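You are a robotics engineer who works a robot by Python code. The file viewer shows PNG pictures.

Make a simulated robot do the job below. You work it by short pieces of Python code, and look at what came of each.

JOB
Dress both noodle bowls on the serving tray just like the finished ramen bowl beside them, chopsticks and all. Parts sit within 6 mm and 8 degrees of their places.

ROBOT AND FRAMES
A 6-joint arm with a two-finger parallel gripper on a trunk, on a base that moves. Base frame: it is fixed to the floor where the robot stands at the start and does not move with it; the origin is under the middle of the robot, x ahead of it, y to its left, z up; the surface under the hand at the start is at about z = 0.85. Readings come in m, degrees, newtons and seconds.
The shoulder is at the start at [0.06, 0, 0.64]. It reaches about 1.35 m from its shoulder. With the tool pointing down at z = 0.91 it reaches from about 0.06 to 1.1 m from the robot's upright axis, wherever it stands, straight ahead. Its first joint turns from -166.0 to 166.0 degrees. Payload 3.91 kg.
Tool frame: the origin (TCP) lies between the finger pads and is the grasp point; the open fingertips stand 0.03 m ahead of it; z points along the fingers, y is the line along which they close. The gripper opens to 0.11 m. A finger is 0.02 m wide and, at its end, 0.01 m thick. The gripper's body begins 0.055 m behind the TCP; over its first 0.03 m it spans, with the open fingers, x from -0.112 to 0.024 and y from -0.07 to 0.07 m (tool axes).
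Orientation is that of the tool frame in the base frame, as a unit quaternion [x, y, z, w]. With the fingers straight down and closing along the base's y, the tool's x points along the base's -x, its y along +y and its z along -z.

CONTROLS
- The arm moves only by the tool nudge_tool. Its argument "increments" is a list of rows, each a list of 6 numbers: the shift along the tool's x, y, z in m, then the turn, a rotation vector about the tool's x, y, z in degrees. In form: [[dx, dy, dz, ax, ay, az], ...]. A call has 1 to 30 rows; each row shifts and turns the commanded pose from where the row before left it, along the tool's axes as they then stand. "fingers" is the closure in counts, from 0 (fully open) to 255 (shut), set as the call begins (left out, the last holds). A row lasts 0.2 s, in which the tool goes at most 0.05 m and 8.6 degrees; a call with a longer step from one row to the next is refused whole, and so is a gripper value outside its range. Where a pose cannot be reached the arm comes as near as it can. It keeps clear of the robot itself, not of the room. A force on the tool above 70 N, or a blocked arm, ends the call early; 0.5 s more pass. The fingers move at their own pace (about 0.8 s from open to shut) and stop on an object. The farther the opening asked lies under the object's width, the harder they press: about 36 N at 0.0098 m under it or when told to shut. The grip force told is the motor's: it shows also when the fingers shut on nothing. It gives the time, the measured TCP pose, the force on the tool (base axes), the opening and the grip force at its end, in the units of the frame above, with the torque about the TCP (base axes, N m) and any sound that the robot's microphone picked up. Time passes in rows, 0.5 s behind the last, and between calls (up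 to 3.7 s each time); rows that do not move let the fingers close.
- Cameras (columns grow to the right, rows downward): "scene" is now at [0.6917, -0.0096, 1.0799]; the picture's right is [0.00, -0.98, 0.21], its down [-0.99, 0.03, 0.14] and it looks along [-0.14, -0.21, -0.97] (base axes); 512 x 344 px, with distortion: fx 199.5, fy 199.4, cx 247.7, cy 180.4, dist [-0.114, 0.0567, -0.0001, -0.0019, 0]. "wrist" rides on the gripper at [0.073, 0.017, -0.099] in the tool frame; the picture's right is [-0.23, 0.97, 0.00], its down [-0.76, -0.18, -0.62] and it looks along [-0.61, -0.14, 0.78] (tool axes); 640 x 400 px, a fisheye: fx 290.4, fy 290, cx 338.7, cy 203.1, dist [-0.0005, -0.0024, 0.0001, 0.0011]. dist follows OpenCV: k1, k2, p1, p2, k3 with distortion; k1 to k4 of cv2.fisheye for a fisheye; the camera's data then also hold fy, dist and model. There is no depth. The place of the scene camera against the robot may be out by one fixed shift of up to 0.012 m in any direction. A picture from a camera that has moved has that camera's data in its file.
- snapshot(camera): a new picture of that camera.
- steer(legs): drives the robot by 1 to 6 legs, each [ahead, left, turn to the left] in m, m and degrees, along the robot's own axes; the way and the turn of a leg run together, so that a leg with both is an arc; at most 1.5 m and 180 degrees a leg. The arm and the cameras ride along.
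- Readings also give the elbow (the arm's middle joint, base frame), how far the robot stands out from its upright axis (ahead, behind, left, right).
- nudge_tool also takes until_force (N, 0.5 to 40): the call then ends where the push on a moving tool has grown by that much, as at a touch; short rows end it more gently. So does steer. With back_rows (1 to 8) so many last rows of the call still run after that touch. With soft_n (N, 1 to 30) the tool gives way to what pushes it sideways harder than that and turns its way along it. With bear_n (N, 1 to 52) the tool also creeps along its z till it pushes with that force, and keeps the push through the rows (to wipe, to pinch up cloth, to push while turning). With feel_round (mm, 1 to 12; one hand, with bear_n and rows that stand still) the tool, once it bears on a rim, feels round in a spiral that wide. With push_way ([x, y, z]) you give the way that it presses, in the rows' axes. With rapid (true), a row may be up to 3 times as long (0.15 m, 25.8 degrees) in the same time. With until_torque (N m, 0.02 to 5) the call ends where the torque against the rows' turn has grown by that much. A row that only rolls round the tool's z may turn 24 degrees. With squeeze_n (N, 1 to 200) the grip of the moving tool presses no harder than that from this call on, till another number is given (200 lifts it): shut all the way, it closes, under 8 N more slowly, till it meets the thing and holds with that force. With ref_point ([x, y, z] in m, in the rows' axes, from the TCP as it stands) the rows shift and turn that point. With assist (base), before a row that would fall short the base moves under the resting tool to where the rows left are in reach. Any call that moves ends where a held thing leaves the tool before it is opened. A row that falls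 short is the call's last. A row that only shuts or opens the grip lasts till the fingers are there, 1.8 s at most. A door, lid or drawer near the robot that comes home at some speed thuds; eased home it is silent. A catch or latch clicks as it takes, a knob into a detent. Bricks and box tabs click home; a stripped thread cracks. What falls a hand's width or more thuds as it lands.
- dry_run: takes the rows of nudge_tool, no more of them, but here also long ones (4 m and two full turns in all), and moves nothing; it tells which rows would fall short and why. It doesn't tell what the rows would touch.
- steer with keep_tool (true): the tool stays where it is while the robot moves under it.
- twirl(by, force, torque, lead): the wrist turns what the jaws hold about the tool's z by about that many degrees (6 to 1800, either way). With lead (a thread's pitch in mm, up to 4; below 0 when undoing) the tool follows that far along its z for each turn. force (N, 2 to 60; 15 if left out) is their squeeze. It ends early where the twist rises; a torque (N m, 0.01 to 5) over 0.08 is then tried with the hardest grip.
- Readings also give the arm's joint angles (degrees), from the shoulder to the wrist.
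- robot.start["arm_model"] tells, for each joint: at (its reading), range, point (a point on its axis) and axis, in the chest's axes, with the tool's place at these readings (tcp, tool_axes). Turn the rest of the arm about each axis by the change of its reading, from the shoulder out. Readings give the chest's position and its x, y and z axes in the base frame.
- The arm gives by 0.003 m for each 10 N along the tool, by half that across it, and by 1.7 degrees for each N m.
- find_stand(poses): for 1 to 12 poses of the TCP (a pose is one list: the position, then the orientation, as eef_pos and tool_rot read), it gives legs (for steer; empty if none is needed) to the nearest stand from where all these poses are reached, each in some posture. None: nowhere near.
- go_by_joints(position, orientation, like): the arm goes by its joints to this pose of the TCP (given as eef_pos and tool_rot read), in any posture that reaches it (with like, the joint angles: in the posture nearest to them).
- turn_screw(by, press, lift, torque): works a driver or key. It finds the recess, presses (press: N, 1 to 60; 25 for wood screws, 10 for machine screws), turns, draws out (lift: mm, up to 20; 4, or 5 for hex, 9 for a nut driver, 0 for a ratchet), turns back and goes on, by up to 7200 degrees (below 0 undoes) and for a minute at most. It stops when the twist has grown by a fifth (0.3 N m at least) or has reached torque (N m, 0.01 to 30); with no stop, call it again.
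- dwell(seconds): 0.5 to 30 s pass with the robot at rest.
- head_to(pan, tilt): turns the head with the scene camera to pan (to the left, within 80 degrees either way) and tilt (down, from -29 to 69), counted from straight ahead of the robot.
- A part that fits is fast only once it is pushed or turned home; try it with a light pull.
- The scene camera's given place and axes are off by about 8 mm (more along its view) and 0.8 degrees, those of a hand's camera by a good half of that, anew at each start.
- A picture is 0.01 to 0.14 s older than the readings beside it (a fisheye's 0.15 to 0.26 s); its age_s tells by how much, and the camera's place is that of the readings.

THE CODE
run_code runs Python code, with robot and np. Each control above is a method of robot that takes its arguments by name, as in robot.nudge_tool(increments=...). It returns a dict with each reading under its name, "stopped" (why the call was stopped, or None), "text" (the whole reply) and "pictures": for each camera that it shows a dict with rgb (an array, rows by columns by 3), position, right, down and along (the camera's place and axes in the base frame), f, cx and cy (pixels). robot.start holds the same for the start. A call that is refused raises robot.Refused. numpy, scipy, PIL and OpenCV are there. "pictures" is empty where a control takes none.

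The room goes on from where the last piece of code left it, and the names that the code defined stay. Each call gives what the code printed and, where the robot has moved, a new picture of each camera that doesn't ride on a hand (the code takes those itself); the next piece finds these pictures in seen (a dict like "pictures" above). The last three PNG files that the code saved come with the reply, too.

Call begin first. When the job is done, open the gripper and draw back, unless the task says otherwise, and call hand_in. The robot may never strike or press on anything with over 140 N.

Request:
begin()

```text
The code runs in /workdir/runs/start0.
t: 0.0
eef_pos: [0.5972, 0.0159, 1.0627]
tool_rot: [0.0, 1.0, 0.0, 0.0]
wrist_force: [0.2, -0.3, -0.3]
wrist_torque: [-0.03, 0.0, 0.0]
finger_gap: 0.1098
grasp_force: 0.2
joint angles: [-1.6, -5.7, 0.0, 96.9, 0.0, 88.7, 1.6]
elbow: [0.0486, -0.0001, 1.2312]
robot x, y, heading: [0.0, 0.0035, 0.2]
stands out: [0.719, 0.305, 0.305, 0.305]
chest position: [0.0607, 0.001, 0.6385]
chest axes: [[1.0, 0.0, -0.0025], [0.0, 1.0, 0.0], [0.0025, 0.0, 1.0]]
head pan, tilt: [-12.4, 8.1]
at 0 s; pictures: scene
```

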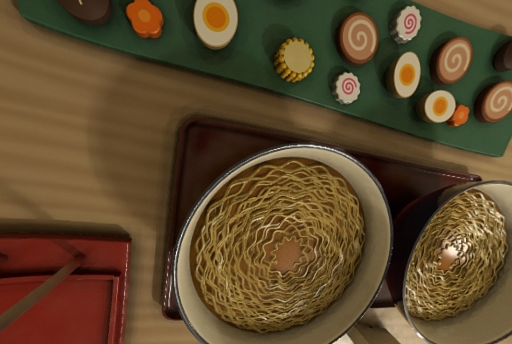

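```python
import json
from PIL import Image
def show(d,ind=0):
    for k,v in d.items():
        if k=='rgb': print(' '*ind,k,v.shape)
        elif isinstance(v,dict):
            print(' '*ind,k); show(v,ind+2)
        else: print(' '*ind,k,v)
show(robot.start)
r=robot.snapshot(camera='wrist')
show(r)
Image.fromarray(r['pictures']['wrist']['rgb']).save('w.png')
r=robot.snapshot(camera='scene')
Image.fromarray(r['pictures']['scene']['rgb']).resize((1024,688),Image.LANCZOS).save('s.png')
```

```text
stopped None
 text t: 0.0
eef_pos: [0.5972, 0.0159, 1.0627]
tool_rot: [0.0, 1.0, 0.0, 0.0]
wrist_force: [0.2, -0.3, -0.3]
wrist_torque: [-0.03, 0.0, 0.0]
finger_gap: 0.1098
grasp_force: 0.2
joint angles: [-1.6, -5.7, 0.0, 96.9, 0.0, 88.7, 1.6]
elbow: [0.0486, -0.0001, 1.2312]
robot x, y, heading: [0.0, 0.0035, 0.2]
stands out: [0.719, 0.305, 0.305, 0.305]
chest position: [0.0607, 0.001, 0.6385]
chest axes: [[1.0, 0.0, -0.0025], [0.0, 1.0, 0.0], [0.0025, 0.0, 1.0]]
head pan, tilt: [-12.4, 8.1]
 t 0.0
 eef_pos [0.5972, 0.0159, 1.0627]
 tool_rot [0.0, 1.0, 0.0, 0.0]
 wrist_force [0.2, -0.3, -0.3]
 wrist_torque [-0.03, 0.0, 0.0]
 finger_gap 0.1098
 grasp_force 0.2
 joint angles [-1.6, -5.7, 0.0, 96.9, 0.0, 88.7, 1.6]
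 elbow [0.0486, -0.0001, 1.2312]
 robot x, y, heading [0.0, 0.0035, 0.2]
 stands out [0.719, 0.305, 0.305, 0.305]
 chest position [0.0607, 0.001, 0.6385]
 chest axes [[1.0, 0.0, -0.0025], [0.0, 1.0, 0.0], [0.0025, 0.0, 1.0]]
 head pan, tilt [-12.4, 8.1]
 pictures
   scene
     position [ 0.6917 -0.0096  1.0799]
     right [ 1.000e-04 -9.766e-01  2.149e-01]
     down [-0.99    0.0303  0.1379]
     along [-0.1412 -0.2128 -0.9668]
     f 199.5
     cx 247.7
     cy 180.4
     fy 199.4
     dist [-1.14e-01  5.67e-02 -1.00e-04 -1.90e-03  0.00e+00]
     model radial
     age_s 0.051
     rgb (344, 512, 3)
   wrist
     position [0.5244 0.0317 1.1598]
     right [ 2.284e-01  9.735e-01 -3.000e-04]
     down [ 0.7618 -0.1785  0.6226]
     along [ 0.6062 -0.1424 -0.7825]
     f 290.4
     cx 338.7
     cy 203.1
     fy 290.0
     dist [-0.0005 -0.0024  0.0001  0.0011]
     model fisheye
     age_s 0.223
     rgb (400, 640, 3)
 arm_model
   at [-1.61, -5.74, 0.0, 96.95, -0.01, 88.68, 1.61]
   range [[-164.0, 164.0], [-84.0, 118.0], [0.0, 0.0], [2.0, 147.0], [-164.0, 164.0], [-115.0, 115.0], [-172.0, 172.0]]
   point [[-0.0012, 0.0, -0.1493], [-0.0016, 0.0, 0.0007], [-0.0198, -0.0005, 0.1776], [-0.0164, -0.0004, 0.5951], [0.1595, 0.0045, 0.6381], [0.5314, 0.015, 0.6312], [0.5317, 0.015, 0.5612]]
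   axis [[0.0025, 0.0, -1.0], [-0.0281, 0.9996, 0.0], [0.0, 0.0, 0.0], [-0.0281, 0.9996, 0.0], [0.9994, 0.0281, -0.0186], [-0.0281, 0.9996, -0.0002], [0.0045, -0.0001, -1.0]]
   slides [False, False, False, False, False, False, False]
   tcp [0.5323, 0.015, 0.4262]
   tool_axes [[-1.0, 0.0, -0.0045], [0.0, 1.0, -0.0001], [0.0045, -0.0001, -1.0]]
 stopped None
 text taken
 taken 
 pictures
   wrist
     position [0.5244 0.0317 1.1598]
     right [ 2.284e-01  9.735e-01 -3.000e-04]
     down [ 0.7618 -0.1785  0.6226]
     along [ 0.6062 -0.1424 -0.7825]
     f 290.4
     cx 338.7
     cy 203.1
     fy 290.0
     dist [-0.0005 -0.0024  0.0001  0.0011]
     model fisheye
     age_s 0.223
     rgb (400, 640, 3)
at 0 s; pictures: w.png, s.png
```

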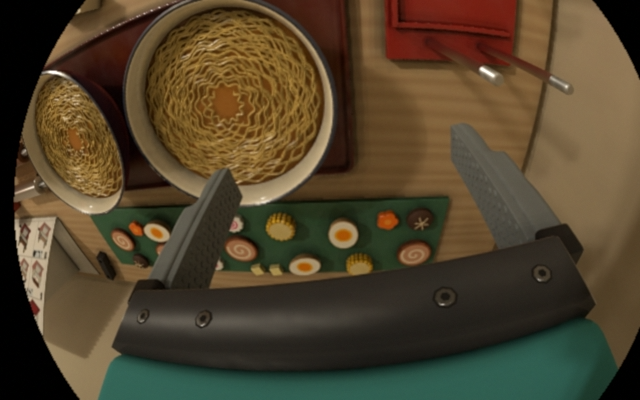

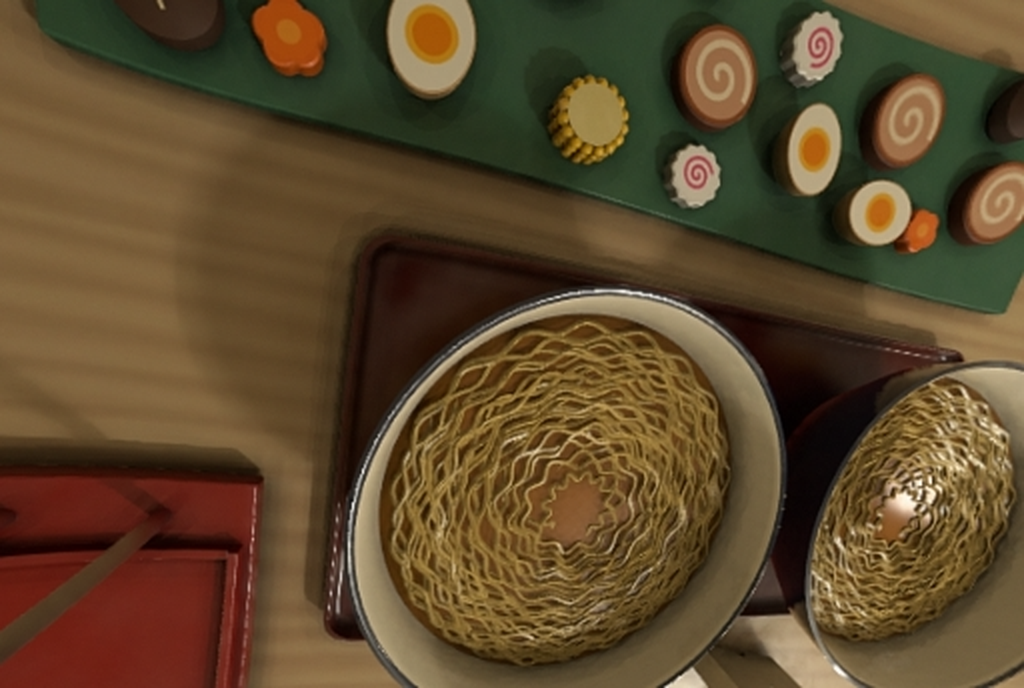

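```python
import cv2, pickle, os
from scipy.spatial.transform import Rotation as Rot
np.set_printoptions(precision=4,suppress=True,linewidth=160)
state={'last':robot.start}
def upd(r):
    if 'eef_pos' in r: state['last']=r
    return r
def pose():
    r=state['last']; return np.array(r['eef_pos']),Rot.from_quat(r['tool_rot'])
def brief(r):
    print('t',r.get('t'),'pos',r.get('eef_pos'),'rot',r.get('tool_rot'),'F',r.get('wrist_force'),'gap',r.get('finger_gap'),'gf',r.get('grasp_force'),'stop',r.get('stopped'))
r=upd(robot.nudge_tool(increments=[[0,0,-0.04,0,0,0]]*5+[[0]*6]))
show(r)
r=robot.snapshot(camera='wrist')
Image.fromarray(r['pictures']['wrist']['rgb']).resize((1280,800),Image.LANCZOS).save('w.png')
r=robot.snapshot(camera='scene')
show(r)
Image.fromarray(r['pictures']['scene']['rgb']).resize((1024,688),Image.LANCZOS).save('s.png')
```

```text
stopped None
 text t: 2.3
eef_pos: [0.5972, 0.0135, 1.2622]
tool_rot: [0.0, 1.0, 0.0, -0.001]
wrist_force: [0.1, -0.2, 0.4]
wrist_torque: [0.0, -0.01, -0.01]
finger_gap: 0.1098
grasp_force: 0.1
joint angles: [-1.5, -0.7, 0.0, 70.0, 0.0, 110.6, 1.5]
elbow: [0.0979, -0.001, 1.2346]
joints allow a turn about the tool's z of: [140.0, -140.0]
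robot x, y, heading: [0.0, 0.0035, 0.2]
stands out: [0.719, 0.305, 0.305, 0.305]
chest position: [0.0608, 0.001, 0.6385]
chest axes: [[1.0, 0.0, -0.0027], [0.0, 1.0, 0.0], [0.0027, 0.0, 1.0]]
head pan, tilt: [-12.4, 8.1]
 t 2.3
 eef_pos [0.5972, 0.0135, 1.2622]
 tool_rot [0.0, 1.0, 0.0, -0.001]
 wrist_force [0.1, -0.2, 0.4]
 wrist_torque [0.0, -0.01, -0.01]
 finger_gap 0.1098
 grasp_force 0.1
 joint angles [-1.5, -0.7, 0.0, 70.0, 0.0, 110.6, 1.5]
 elbow [0.0979, -0.001, 1.2346]
 joints allow a turn about the tool's z of [140.0, -140.0]
 robot x, y, heading [0.0, 0.0035, 0.2]
 stands out [0.719, 0.305, 0.305, 0.305]
 chest position [0.0608, 0.001, 0.6385]
 chest axes [[1.0, 0.0, -0.0027], [0.0, 1.0, 0.0], [0.0027, 0.0, 1.0]]
 head pan, tilt [-12.4, 8.1]
 pictures
 stopped None
 text taken
 taken 
 pictures
   scene
     position [ 0.6915 -0.0108  1.2808]
     right [ 0.0002 -0.9766  0.215 ]
     down [-0.9899  0.0303  0.1387]
     along [-0.142  -0.2128 -0.9667]
     f 199.5
     cx 247.7
     cy 180.4
     fy 199.4
     dist [-0.114   0.0567 -0.0001 -0.0019  0.    ]
     model radial
     age_s 0.05
     rgb (344, 512, 3)
at 2 s; pictures: scene, w.png, s.png
```

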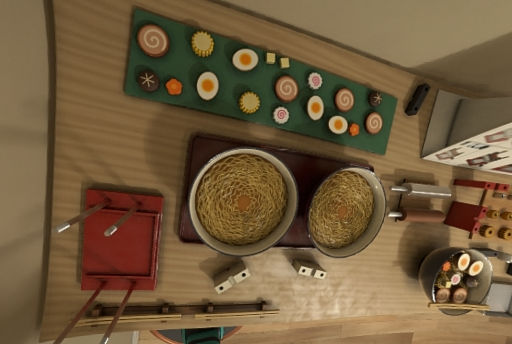

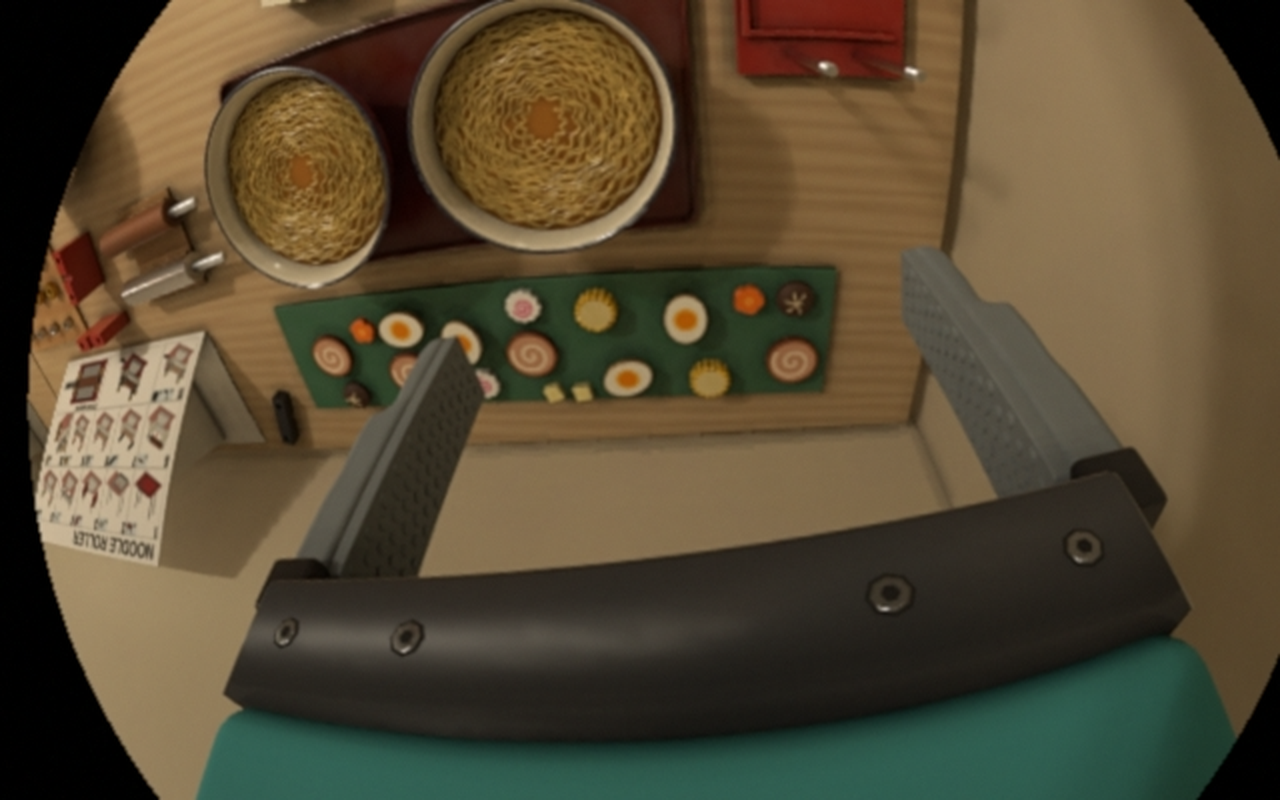

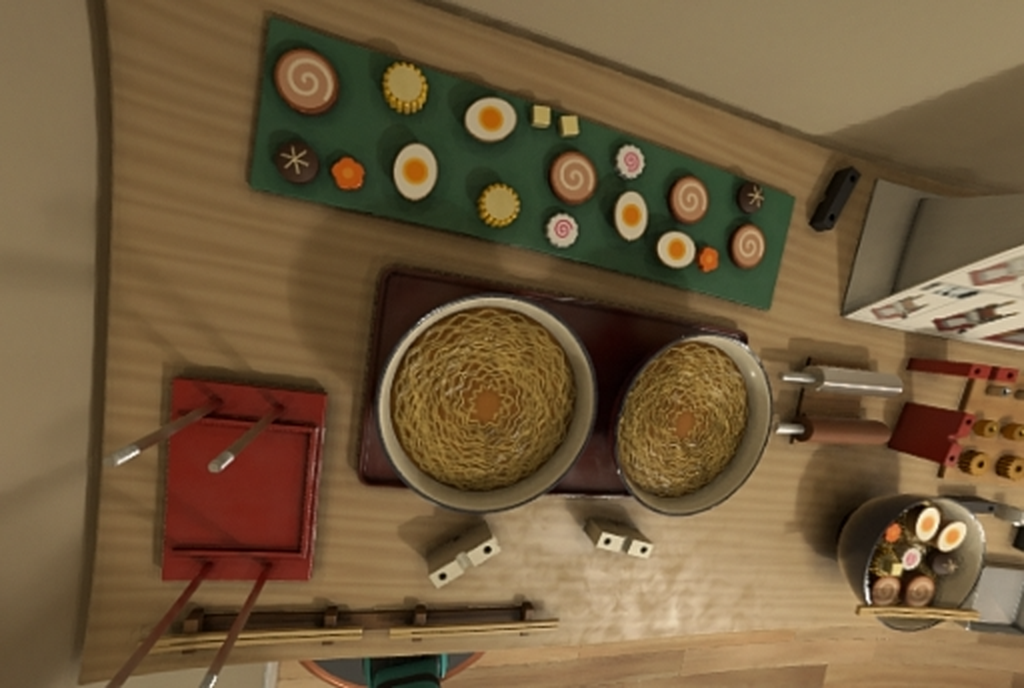

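```python
LOG=[]
def cam_R(c): return np.array([c['right'],c['down'],c['along']],float)
def orthoR(c):
    U,S,Vt=np.linalg.svd(cam_R(c)); return U@Vt
def project(c,P):
    P=np.asarray(P,float); sh=P.shape[:-1]
    Q=(P.reshape(-1,3)-np.array(c['position']))@orthoR(c).T
    d=c['dist']
    if c['model']=='fisheye':
        rr=np.hypot(Q[:,0],Q[:,1])+1e-12; th=np.arctan2(rr,Q[:,2])
        td=th*(1+d[0]*th**2+d[1]*th**4+d[2]*th**6+d[3]*th**8)
        x=td*Q[:,0]/rr; y=td*Q[:,1]/rr
    else:
        z=np.maximum(Q[:,2],1e-4)
        a=Q[:,0]/z;b=Q[:,1]/z;r2=a*a+b*b
        k=1+d[0]*r2+d[1]*r2**2+d[4]*r2**3
        x=a*k+2*d[2]*a*b+d[3]*(r2+2*a*a); y=b*k+d[2]*(r2+2*b*b)+2*d[3]*a*b
    return np.stack([c['f']*x+c['cx'],c['fy']*y+c['cy']],-1).reshape(sh+(2,))
def ray_cam(c,uv):
    uv=np.asarray(uv,float).reshape(-1,2)
    x=(uv[:,0]-c['cx'])/c['f'];y=(uv[:,1]-c['cy'])/c['fy'];d=c['dist']
    if c['model']=='fisheye':
        td=np.hypot(x,y)+1e-12;th=td.copy()
        for _ in range(20): th=td/(1+d[0]*th**2+d[1]*th**4+d[2]*th**6+d[3]*th**8)
        V=np.stack([np.sin(th)*x/td,np.sin(th)*y/td,np.cos(th)],-1)
    else:
        a=x.copy();b=y.copy()
        for _ in range(60):
            r2=a*a+b*b;k=1+d[0]*r2+d[1]*r2**2+d[4]*r2**3
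            a=0.5*a+0.5*(x-2*d[2]*a*b-d[3]*(r2+2*a*a))/k; b=0.5*b+0.5*(y-d[2]*(r2+2*b*b)-2*d[3]*a*b)/k
        V=np.stack([a,b,np.ones_like(a)],-1);V/=np.linalg.norm(V,axis=1,keepdims=True)
    return V
def ray(c,uv): return ray_cam(c,uv)@orthoR(c)
def bp(c,uv,z):
    V=ray(c,uv);p=np.array(c['position']);t=(z-p[2])/V[:,2]
    o=p+V*t[:,None]
    return o[0] if np.ndim(uv)==1 else o
def snap(cam='scene'):
    c=robot.snapshot(camera=cam)['pictures'][cam]
    c=dict(c);p,R=pose();c['tcp']=p;c['tq']=R.as_quat();c['cam']=cam;c['head']=state['last'].get('head pan, tilt');c['base']=state['last'].get('robot x, y, heading');c['id']=len(LOG)
    LOG.append(c);return c
def save(img,name,s=1):
    if isinstance(img,dict): img=img['rgb']
    im=Image.fromarray(np.ascontiguousarray(img))
    if s!=1: im=im.resize((int(im.width*s),int(im.height*s)),Image.LANCZOS)
    im.save(name)
def ortho(c,cx,cy,z,hx,hy,res=0.0005,grid=None):
    # picture: up=+x, right=-y
    xs=np.arange(cx+hx,cx-hx-1e-9,-res);ys=np.arange(cy+hy,cy-hy-1e-9,-res)
    X,Y=np.meshgrid(xs,ys,indexing='ij')
    uv=project(c,np.stack([X,Y,np.full_like(X,z)],-1)).astype(np.float32)
    im=cv2.remap(c['rgb'],uv[...,0],uv[...,1],cv2.INTER_CUBIC)
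    if grid:
        im=im.copy()
        for gx in np.arange(np.ceil((cx-hx)/grid)*grid,cx+hx,grid):
            rr=int(round((cx+hx-gx)/res)); ov=im.copy();cv2.line(ov,(0,rr),(im.shape[1],rr),(0,255,255),1);im=cv2.addWeighted(ov,0.35,im,0.65,0)
            cv2.putText(im,'%.3f'%gx,(2,rr-2),cv2.FONT_HERSHEY_SIMPLEX,0.4,(0,255,255),1,cv2.LINE_AA)
        for gy in np.arange(np.ceil((cy-hy)/grid)*grid,cy+hy,grid):
            cc=int(round((cy+hy-gy)/res)); ov=im.copy();cv2.line(ov,(cc,0),(cc,im.shape[0]),(0,255,255),1);im=cv2.addWeighted(ov,0.35,im,0.65,0)
            cv2.putText(im,'%.3f'%gy,(cc+2,12),cv2.FONT_HERSHEY_SIMPLEX,0.4,(0,255,255),1,cv2.LINE_AA)
    return im
r=upd(robot.head_to(pan=0,tilt=0)); brief(r)
c0=snap(); show({k:v for k,v in c0.items()})
save(c0,'s.png',2)
save(ortho(c0,0.55,-0.2,0.85,0.35,0.6,0.001,0.1),'o.png')
```

```text
t 3.4 pos [0.5972, 0.0135, 1.2622] rot [0.0, 1.0, 0.0, -0.001] F [0.0, 0.5, -0.4] gap 0.1098 gf 0.0 stop None
 position [0.7078 0.0138 1.2805]
 right [ 0.     -1.      0.0012]
 down [-1.      0.      0.0002]
 along [-0.0002 -0.0012 -1.    ]
 f 199.5
 cx 247.7
 cy 180.4
 fy 199.4
 dist [-0.114   0.0567 -0.0001 -0.0019  0.    ]
 model radial
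 age_s 0.023
 rgb (344, 512, 3)
 tcp [0.5972 0.0135 1.2622]
 tq [ 0.     1.     0.    -0.001]
 cam scene
 head [-0.1, -0.1]
 base [0.0, 0.0035, 0.2]
 id 0
at 3 s; pictures: scene, s.png, o.png
```

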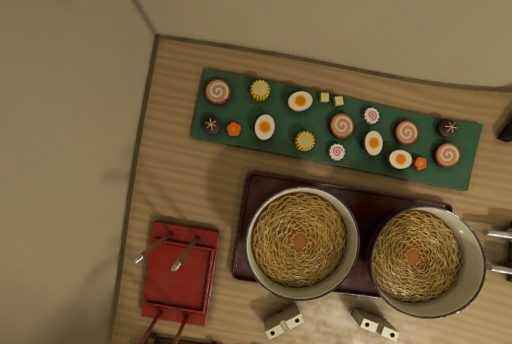

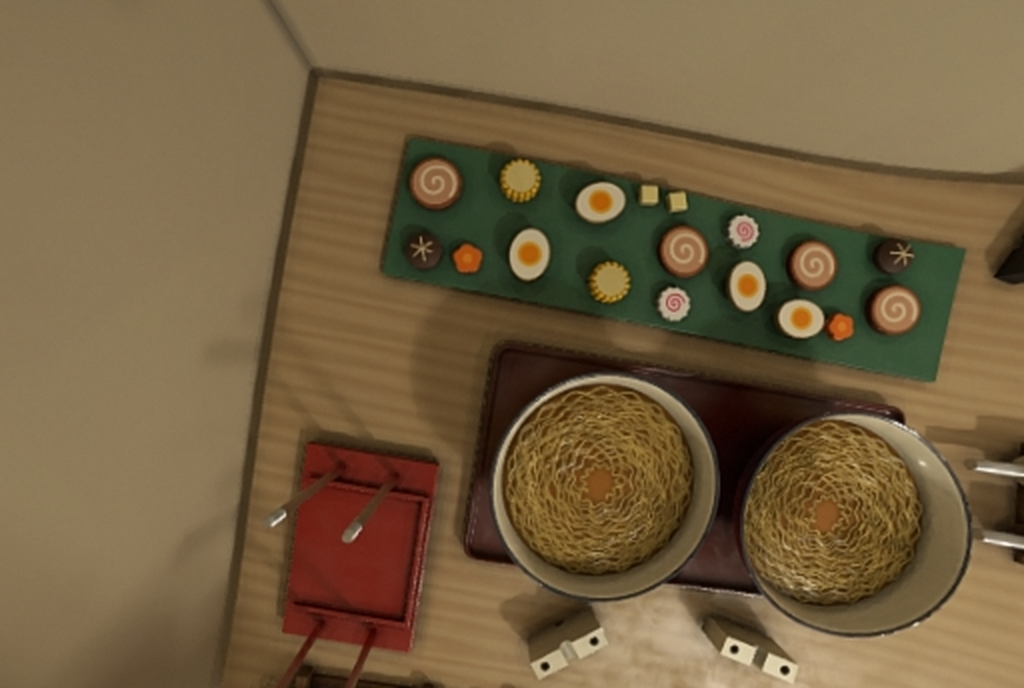

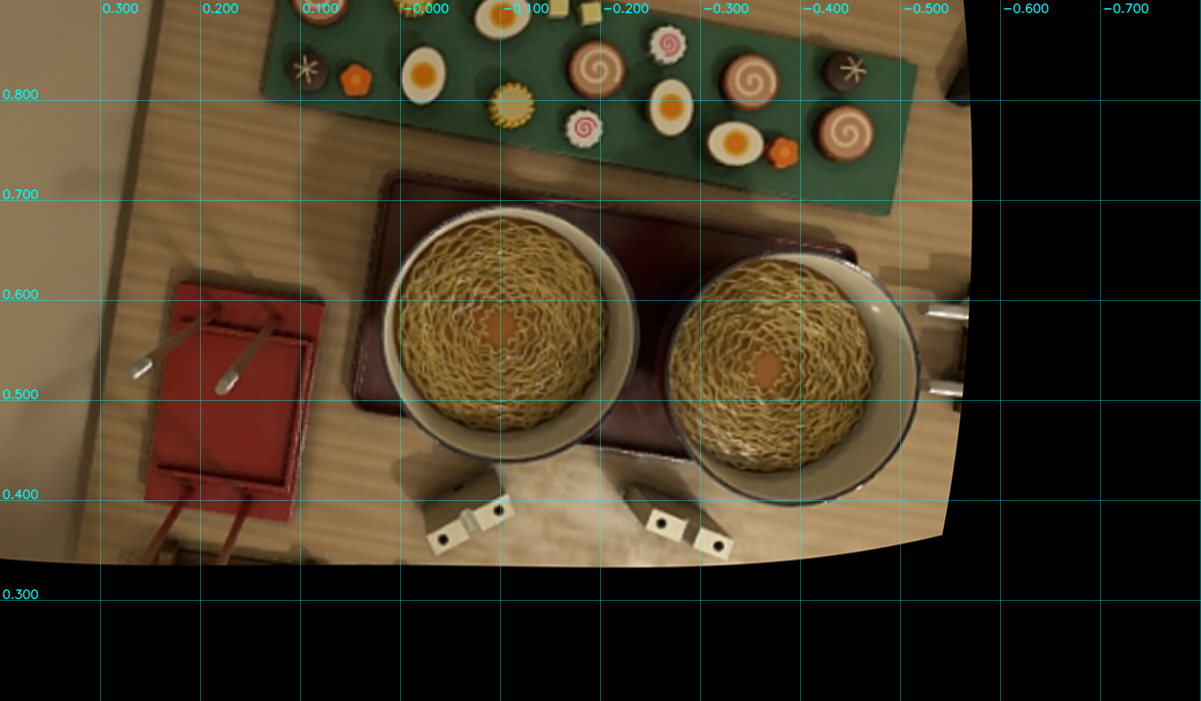

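```python
for i,(p,t) in enumerate([(-55,15),(0,55),(-50,55)]):
    r=upd(robot.head_to(pan=p,tilt=t)); brief(r)
    c=snap(); print(c['position'],c['along'],c['head'])
    save(c,f's{i}.png',2)
```

```text
t 5.1 pos [0.5972, 0.0135, 1.2622] rot [0.0, 1.0, 0.0, -0.001] F [0.5, 0.3, -0.2] gap 0.1098 gf 0.1 stop None
[ 0.6775 -0.0804  1.3269] [-0.2613 -0.7907 -0.5537] [-55.0, 15.1]
t 6.3 pos [0.5972, 0.0135, 1.2621] rot [0.0, 1.0, 0.0, -0.001] F [0.2, -0.2, -0.6] gap 0.1098 gf 0.0 stop None
[ 0.6457 -0.045   1.3011] [-0.5194 -0.4614 -0.7193] [-32.6, 31.2]
t 7.3 pos [0.5972, 0.0135, 1.2621] rot [0.0, 1.0, 0.0, -0.001] F [-0.3, 0.5, 0.2] gap 0.1098 gf 0.1 stop None
[ 0.6457 -0.045   1.3011] [-0.5195 -0.4613 -0.7193] [-32.6, 31.2]
at 7 s; pictures: scene, s0.png, s1.png, s2.png
```

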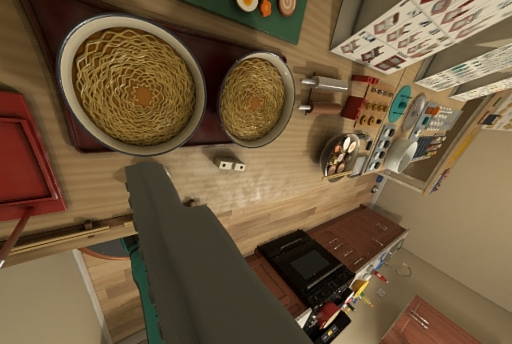

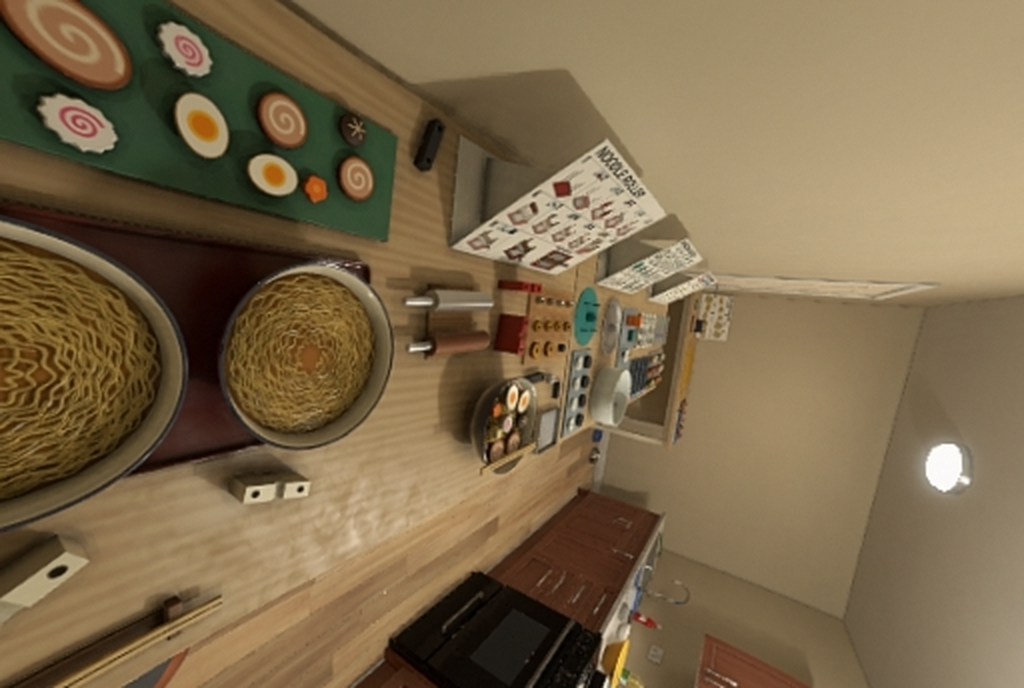

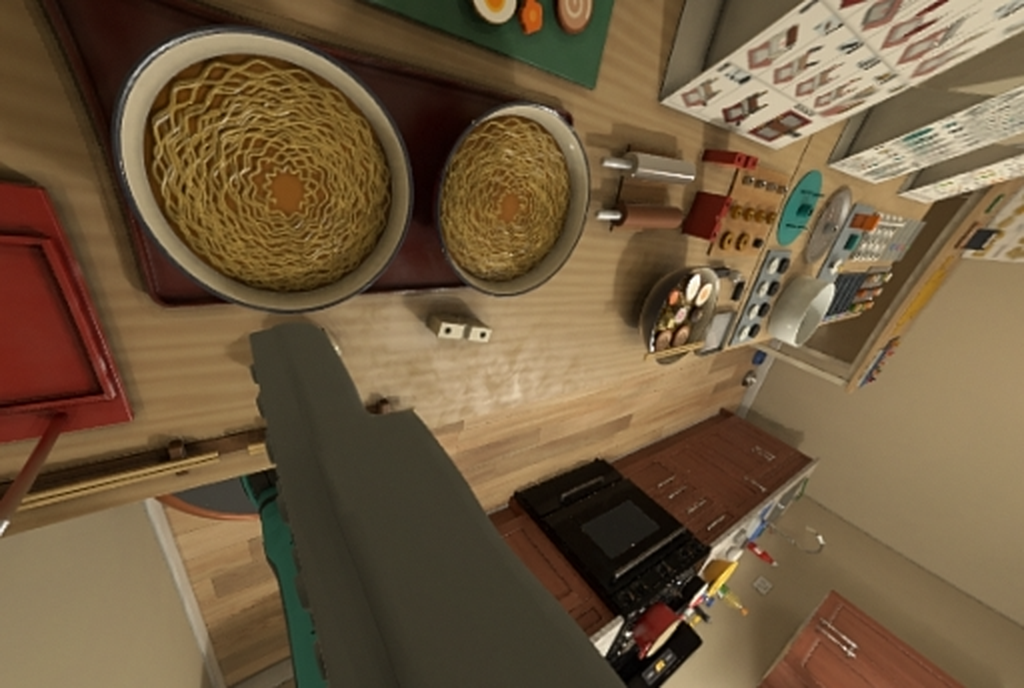

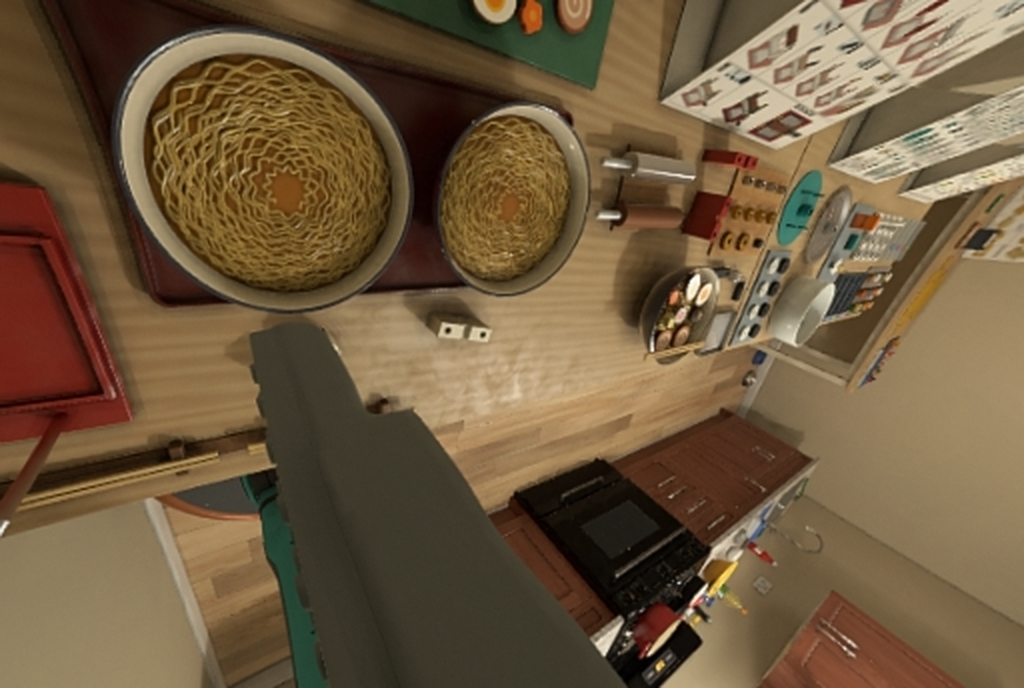

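```python
print(r['text'])
for p,t in [(-30,10),(0,0),(0,-29),(0,0)]:
    r=upd(robot.head_to(pan=p,tilt=t)); 
    c=snap(); print(p,t,r['stands out'],r['head pan, tilt'],r['stopped'],np.array(c['position'])-c['tcp'],r['wrist_force'],r['wrist_torque'])
print(r['text'])
```

```text
t: 7.3
eef_pos: [0.5972, 0.0135, 1.2621]
tool_rot: [0.0, 1.0, 0.0, -0.001]
wrist_force: [-0.3, 0.5, 0.2]
wrist_torque: [0.03, -0.01, 0.01]
finger_gap: 0.1098
grasp_force: 0.1
joint angles: [-1.5, -0.7, 0.0, 70.0, 0.0, 110.7, 1.5]
elbow: [0.099, 0.0006, 1.2321]
robot x, y, heading: [0.0, 0.0035, 0.2]
stands out: [0.707, 0.305, 0.305, 0.305]
chest position: [0.0609, 0.001, 0.6385]
chest axes: [[1.0, 0.0, -0.0028], [0.0, 1.0, 0.0], [0.0028, 0.0, 1.0]]
head pan, tilt: [-32.6, 31.2]
cut short: leg 1
-30 10 [0.719, 0.305, 0.305, 0.305] [-29.9, 10.0] None [ 0.0906 -0.0571  0.031 ] [-0.1, -0.1, 0.3] [0.01, 0.0, -0.03]
0 0 [0.724, 0.305, 0.305, 0.305] [-0.2, 0.1] None [0.1102 0.0001 0.0182] [-0.3, -0.2, -0.4] [0.02, -0.01, 0.01]
0 -29 [0.761, 0.305, 0.305, 0.305] [0.0, -28.6] None [0.1612 0.0004 0.0438] [-0.1, 0.5, 0.3] [0.0, -0.04, -0.01]
0 0 [0.724, 0.305, 0.305, 0.305] [0.0, 0.1] None [0.1103 0.0004 0.0183] [-0.5, 0.5, -0.5] [0.01, 0.02, 0.02]
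t: 12.6
eef_pos: [0.5972, 0.0135, 1.2621]
tool_rot: [0.0, 1.0, 0.0, -0.001]
wrist_force: [-0.5, 0.5, -0.5]
wrist_torque: [0.01, 0.02, 0.02]
finger_gap: 0.1098
grasp_force: 0.1
joint angles: [-1.5, -0.7, 0.0, 70.0, 0.0, 110.7, 1.5]
elbow: [0.1004, 0.0011, 1.2315]
robot x, y, heading: [0.0, 0.0035, 0.2]
stands out: [0.724, 0.305, 0.305, 0.305]
chest position: [0.0609, 0.001, 0.6385]
chest axes: [[1.0, 0.0, -0.0028], [0.0, 1.0, 0.0], [0.0028, 0.0, 1.0]]
head pan, tilt: [0.0, 0.1]
at 13 s; pictures: scene
```

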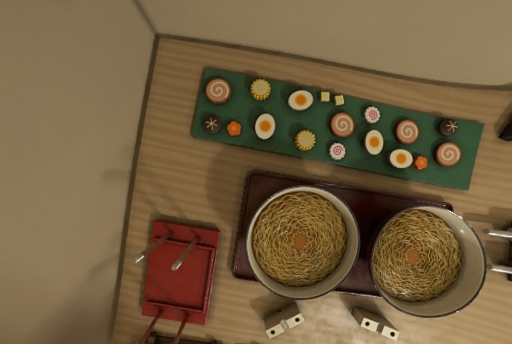

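```python
R0=Rot.from_quat([0,1,0,0])
def Ryaw(yaw): return Rot.from_euler('z',yaw,degrees=True)*R0
def yaw_of(R):
    m=R.as_matrix(); return np.degrees(np.arctan2(-m[1,0],-m[0,0]))
def rows_to(p1,R1,step=0.03,astep=7,p0=None,Rs=None,ease=True):
    if p0 is None: p0,Rs=pose()
    p1=np.array(p1,float);rv=(Rs.inv()*R1).as_rotvec()
    L=np.linalg.norm(p1-p0);A=np.degrees(np.linalg.norm(rv))
    n=max(1,int(np.ceil(max(L/step,A/astep))))
    if ease and n>=3:
        w=np.array([0.5]+[1.0]*(n-1)+[0.5]); 
    else: w=np.ones(n)
    s=np.concatenate([[0],np.cumsum(w)/w.sum()])
    rows=[]
    for a,b in zip(s[:-1],s[1:]):
        Ra=Rs*Rot.from_rotvec(rv*a)
        d=Ra.inv().apply((p1-p0)*(b-a))
        rows.append([float(v) for v in list(d)+list(np.degrees(rv*(b-a)))])
    return rows
def run_rows(rows,**kw):
    r=None
    for i in range(0,len(rows),30):
        r=upd(robot.nudge_tool(increments=rows[i:i+30],**kw))
        if r['stopped']: print('STOPPED',r['stopped']);break
    return r
def goto(p,yaw=None,R=None,step=0.03,astep=7,fix=1,quiet=False,**kw):
    if R is None: R=Ryaw(yaw) if yaw is not None else pose()[1]
    r=run_rows(rows_to(p,R,step,astep)+[[0]*6],**kw)
    for _ in range(fix):
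        if r['stopped']: break
        p0,Rs=pose();e=np.linalg.norm(p0-np.array(p));ea=np.degrees((Rs.inv()*R).magnitude())
        if e>0.0005 or ea>0.3:
            if e>0.02 or ea>5: print('LARGE ERR',e,ea,r['text']);break
            r=run_rows(rows_to(p,R,step,astep)+[[0]*6],**kw)
    if not quiet: brief(r)
    extra=[l for l in r['text'].split('\n') if not any(l.startswith(k) for k in ['t:','eef_pos','tool_rot','wrist_','finger_gap','grasp_force','joint','elbow','robot x','stands','chest','head pan','mean'])]
    if extra: print(extra)
    return r
print(robot.dry_run(increments=rows_to([0.3,-0.65,1.26],Ryaw(-8),0.04))['text'])
r=goto([0.3,-0.65,1.26],-8)
print(r['joint angles'],r['elbow'])
c=snap();print(c['position'],c['right']);save(c,'s.png',2)
w=snap('wrist');save(w,'w.png',2)
```

```text
every row is in reach
t 19.6 pos [0.2998, -0.6496, 1.2601] rot [0.069, 0.998, 0.001, 0.001] F [0.1, 0.5, -0.4] gap 0.1098 gf 0.1 stop None
[70.0, 16.2, 0.0, 49.0, 0.2, 114.7, -61.9] [0.1319, -0.1971, 1.1986]
[ 0.4074 -0.6643  1.2779] [-0.1391 -0.9903 -0.0022]
at 20 s; pictures: scene, s.png, w.png
```

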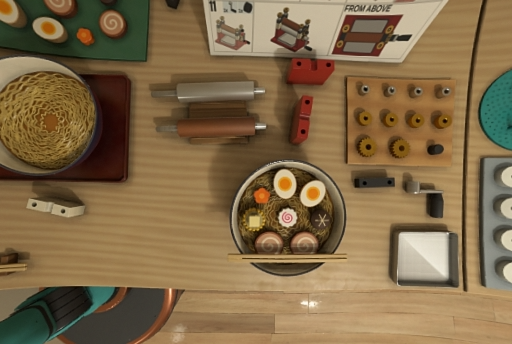

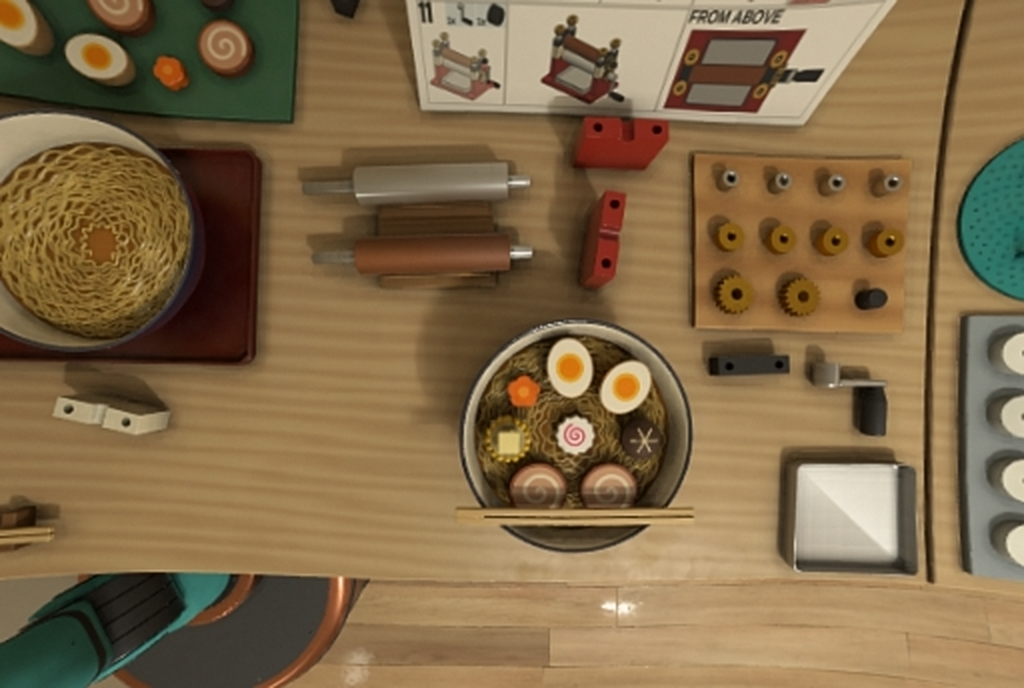

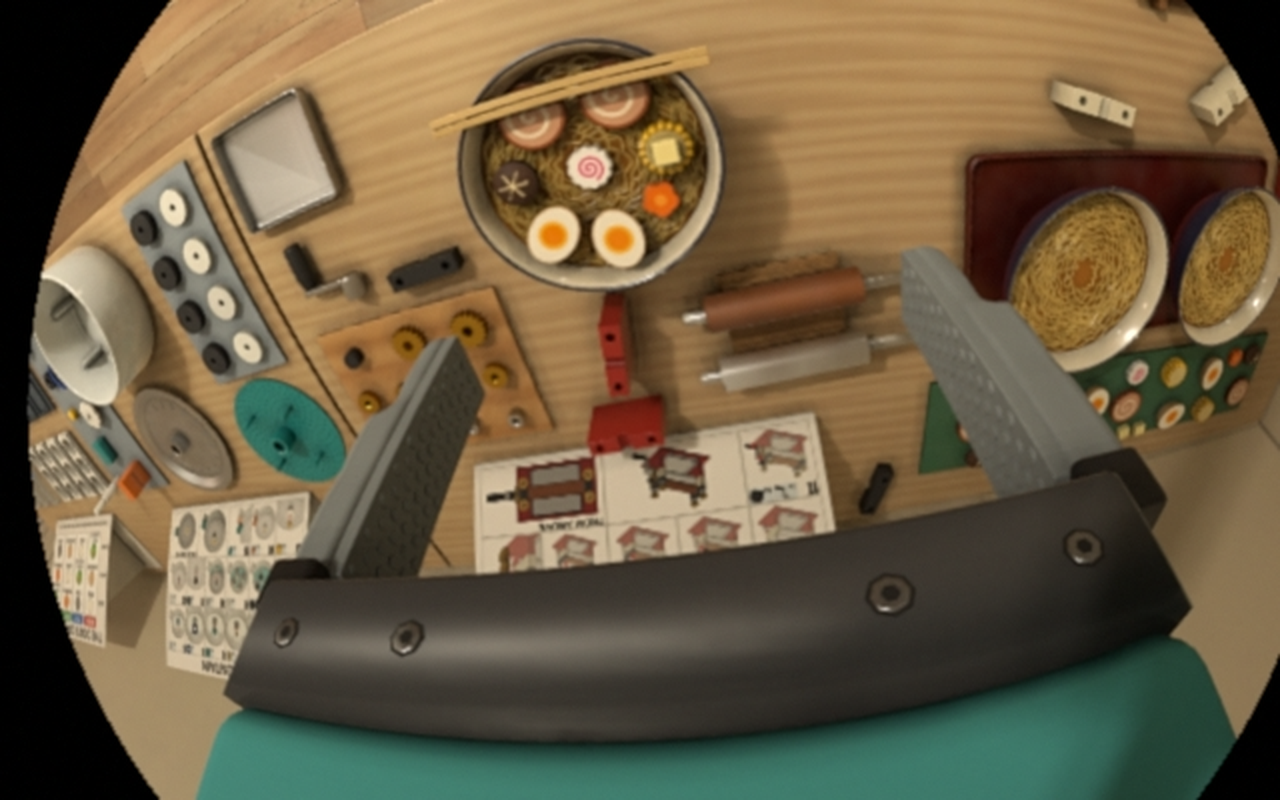

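```python
print(bp(c,[288,218],0.93))
def cam_over(x,y,zc,yaw,**kw):
    off=Rot.from_euler('z',yaw,degrees=True).apply([0.1103,0,0.0183])
    return goto(np.array([x,y,zc])-off,yaw,**kw)
MB=bp(c,[288,218],0.93)[:2]
views_model=[]
cam_over(MB[0],MB[1],1.16,-8); c=snap();w=snap('wrist');views_model+=[c['id'],w['id']]
save(c,'s.png',2);save(w,'w.png',2)
```

```text
[ 0.3321 -0.7246  0.93  ]
t 22.1 pos [0.2219, -0.7104, 1.142] rot [0.07, 0.998, -0.002, -0.001] F [0.2, -0.3, 0.7] gap 0.1098 gf 0.0 stop None
at 22 s; pictures: scene, s.png, w.png
```

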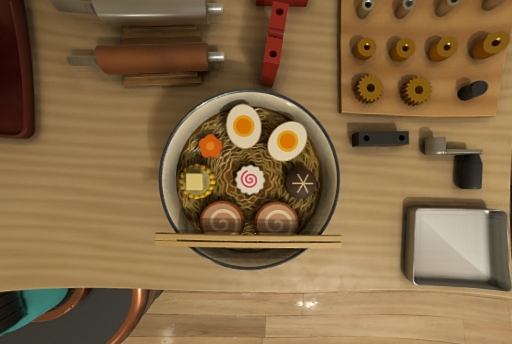

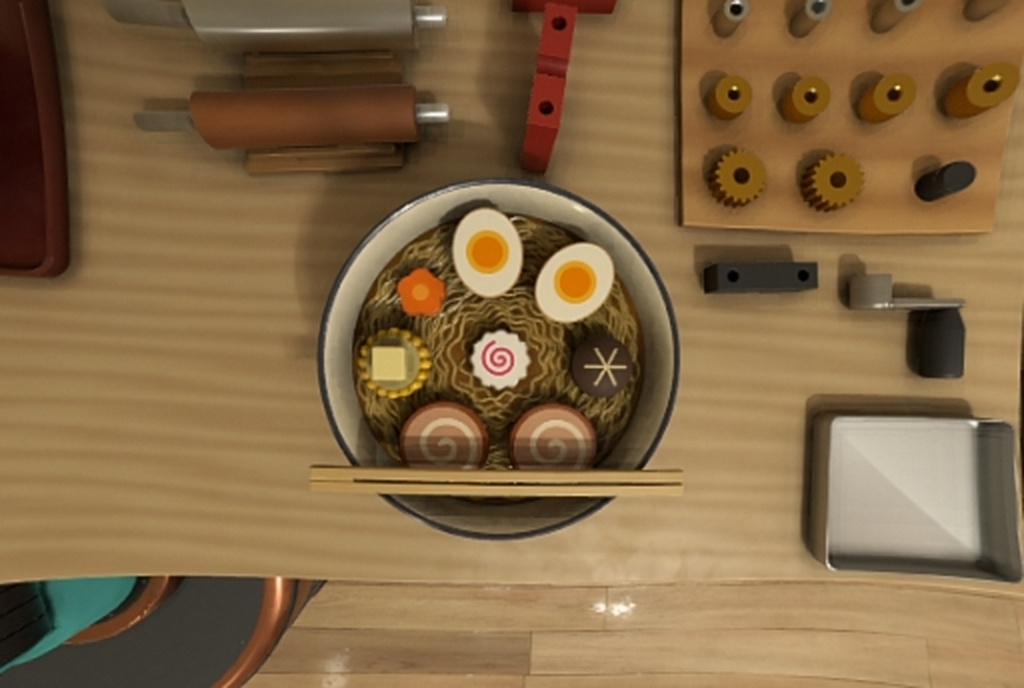

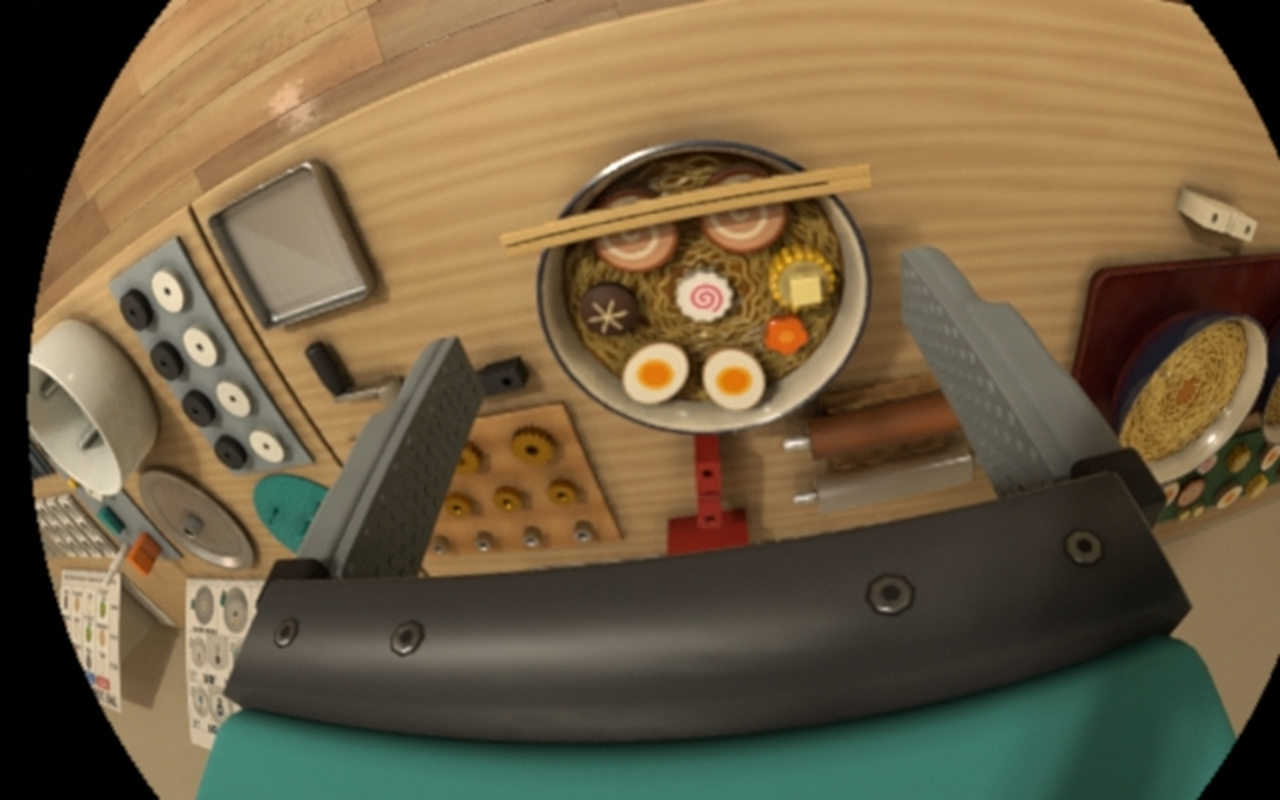

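```python
MB=bp(c,[249.5,179.5],0.95)[:2];print(MB)
def Rc(v,yaw=-8): return Rot.from_euler('z',yaw,degrees=True).apply(list(v)+[0]*(3-len(v)))[:len(v)]
for d,z,yaw in [((0.07,0),1.11,-8),((0,0.07),1.11,-8),((-0.07,0),1.11,-8),((0,-0.07),1.11,-8),((0,0),1.11,37),((0,0),1.11,-53),((0,0),1.11,-98),((0,0),1.075,-8)]:
    q=MB+Rc(d)
    cam_over(q[0],q[1],z,yaw); c=snap();w=snap('wrist');views_model+=[c['id'],w['id']]
save(c,'s.png',2.5);save(w,'w.png',2)
print(views_model)
```

```text
[ 0.3318 -0.7268]
t 23.9 pos [0.2922, -0.7203, 1.0895] rot [0.071, 0.998, -0.001, 0.003] F [1.5, 0.6, -0.4] gap 0.1098 gf 0.1 stop None
t 25.8 pos [0.2321, -0.6419, 1.0907] rot [0.07, 0.998, 0.0, -0.003] F [0.4, 0.4, 0.4] gap 0.1098 gf 0.1 stop None
t 27.7 pos [0.1529, -0.7015, 1.0905] rot [0.071, 0.997, 0.002, 0.001] F [0.5, -0.4, 0.0] gap 0.1098 gf 0.1 stop None
t 29.6 pos [0.2127, -0.7804, 1.0928] rot [0.068, 0.998, -0.002, -0.002] F [-0.3, 0.1, -0.2] gap 0.1098 gf 0.1 stop None
t 32.3 pos [0.2459, -0.7939, 1.0915] rot [-0.315, 0.949, 0.001, -0.002] F [-0.2, 0.1, 0.5] gap 0.1098 gf 0.0 stop None
t 36.3 pos [0.2663, -0.6396, 1.0915] rot [0.445, 0.896, 0.001, -0.001] F [0.0, 0.6, -0.3] gap 0.1098 gf 0.2 stop None
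t 38.8 pos [0.3474, -0.6174, 1.092] rot [0.756, 0.655, -0.002, 0.0] F [-0.7, 0.4, 0.7] gap 0.1098 gf 0.1 stop None
t 42.8 pos [0.2234, -0.7109, 1.0564] rot [0.069, 0.998, 0.001, 0.001] F [0.0, -0.5, 1.1] gap 0.1098 gf 0.0 stop None
[10, 11, 12, 13, 14, 15, 16, 17, 18, 19, 20, 21, 22, 23, 24, 25, 26, 27]
at 43 s; pictures: scene, s.png, w.png
```

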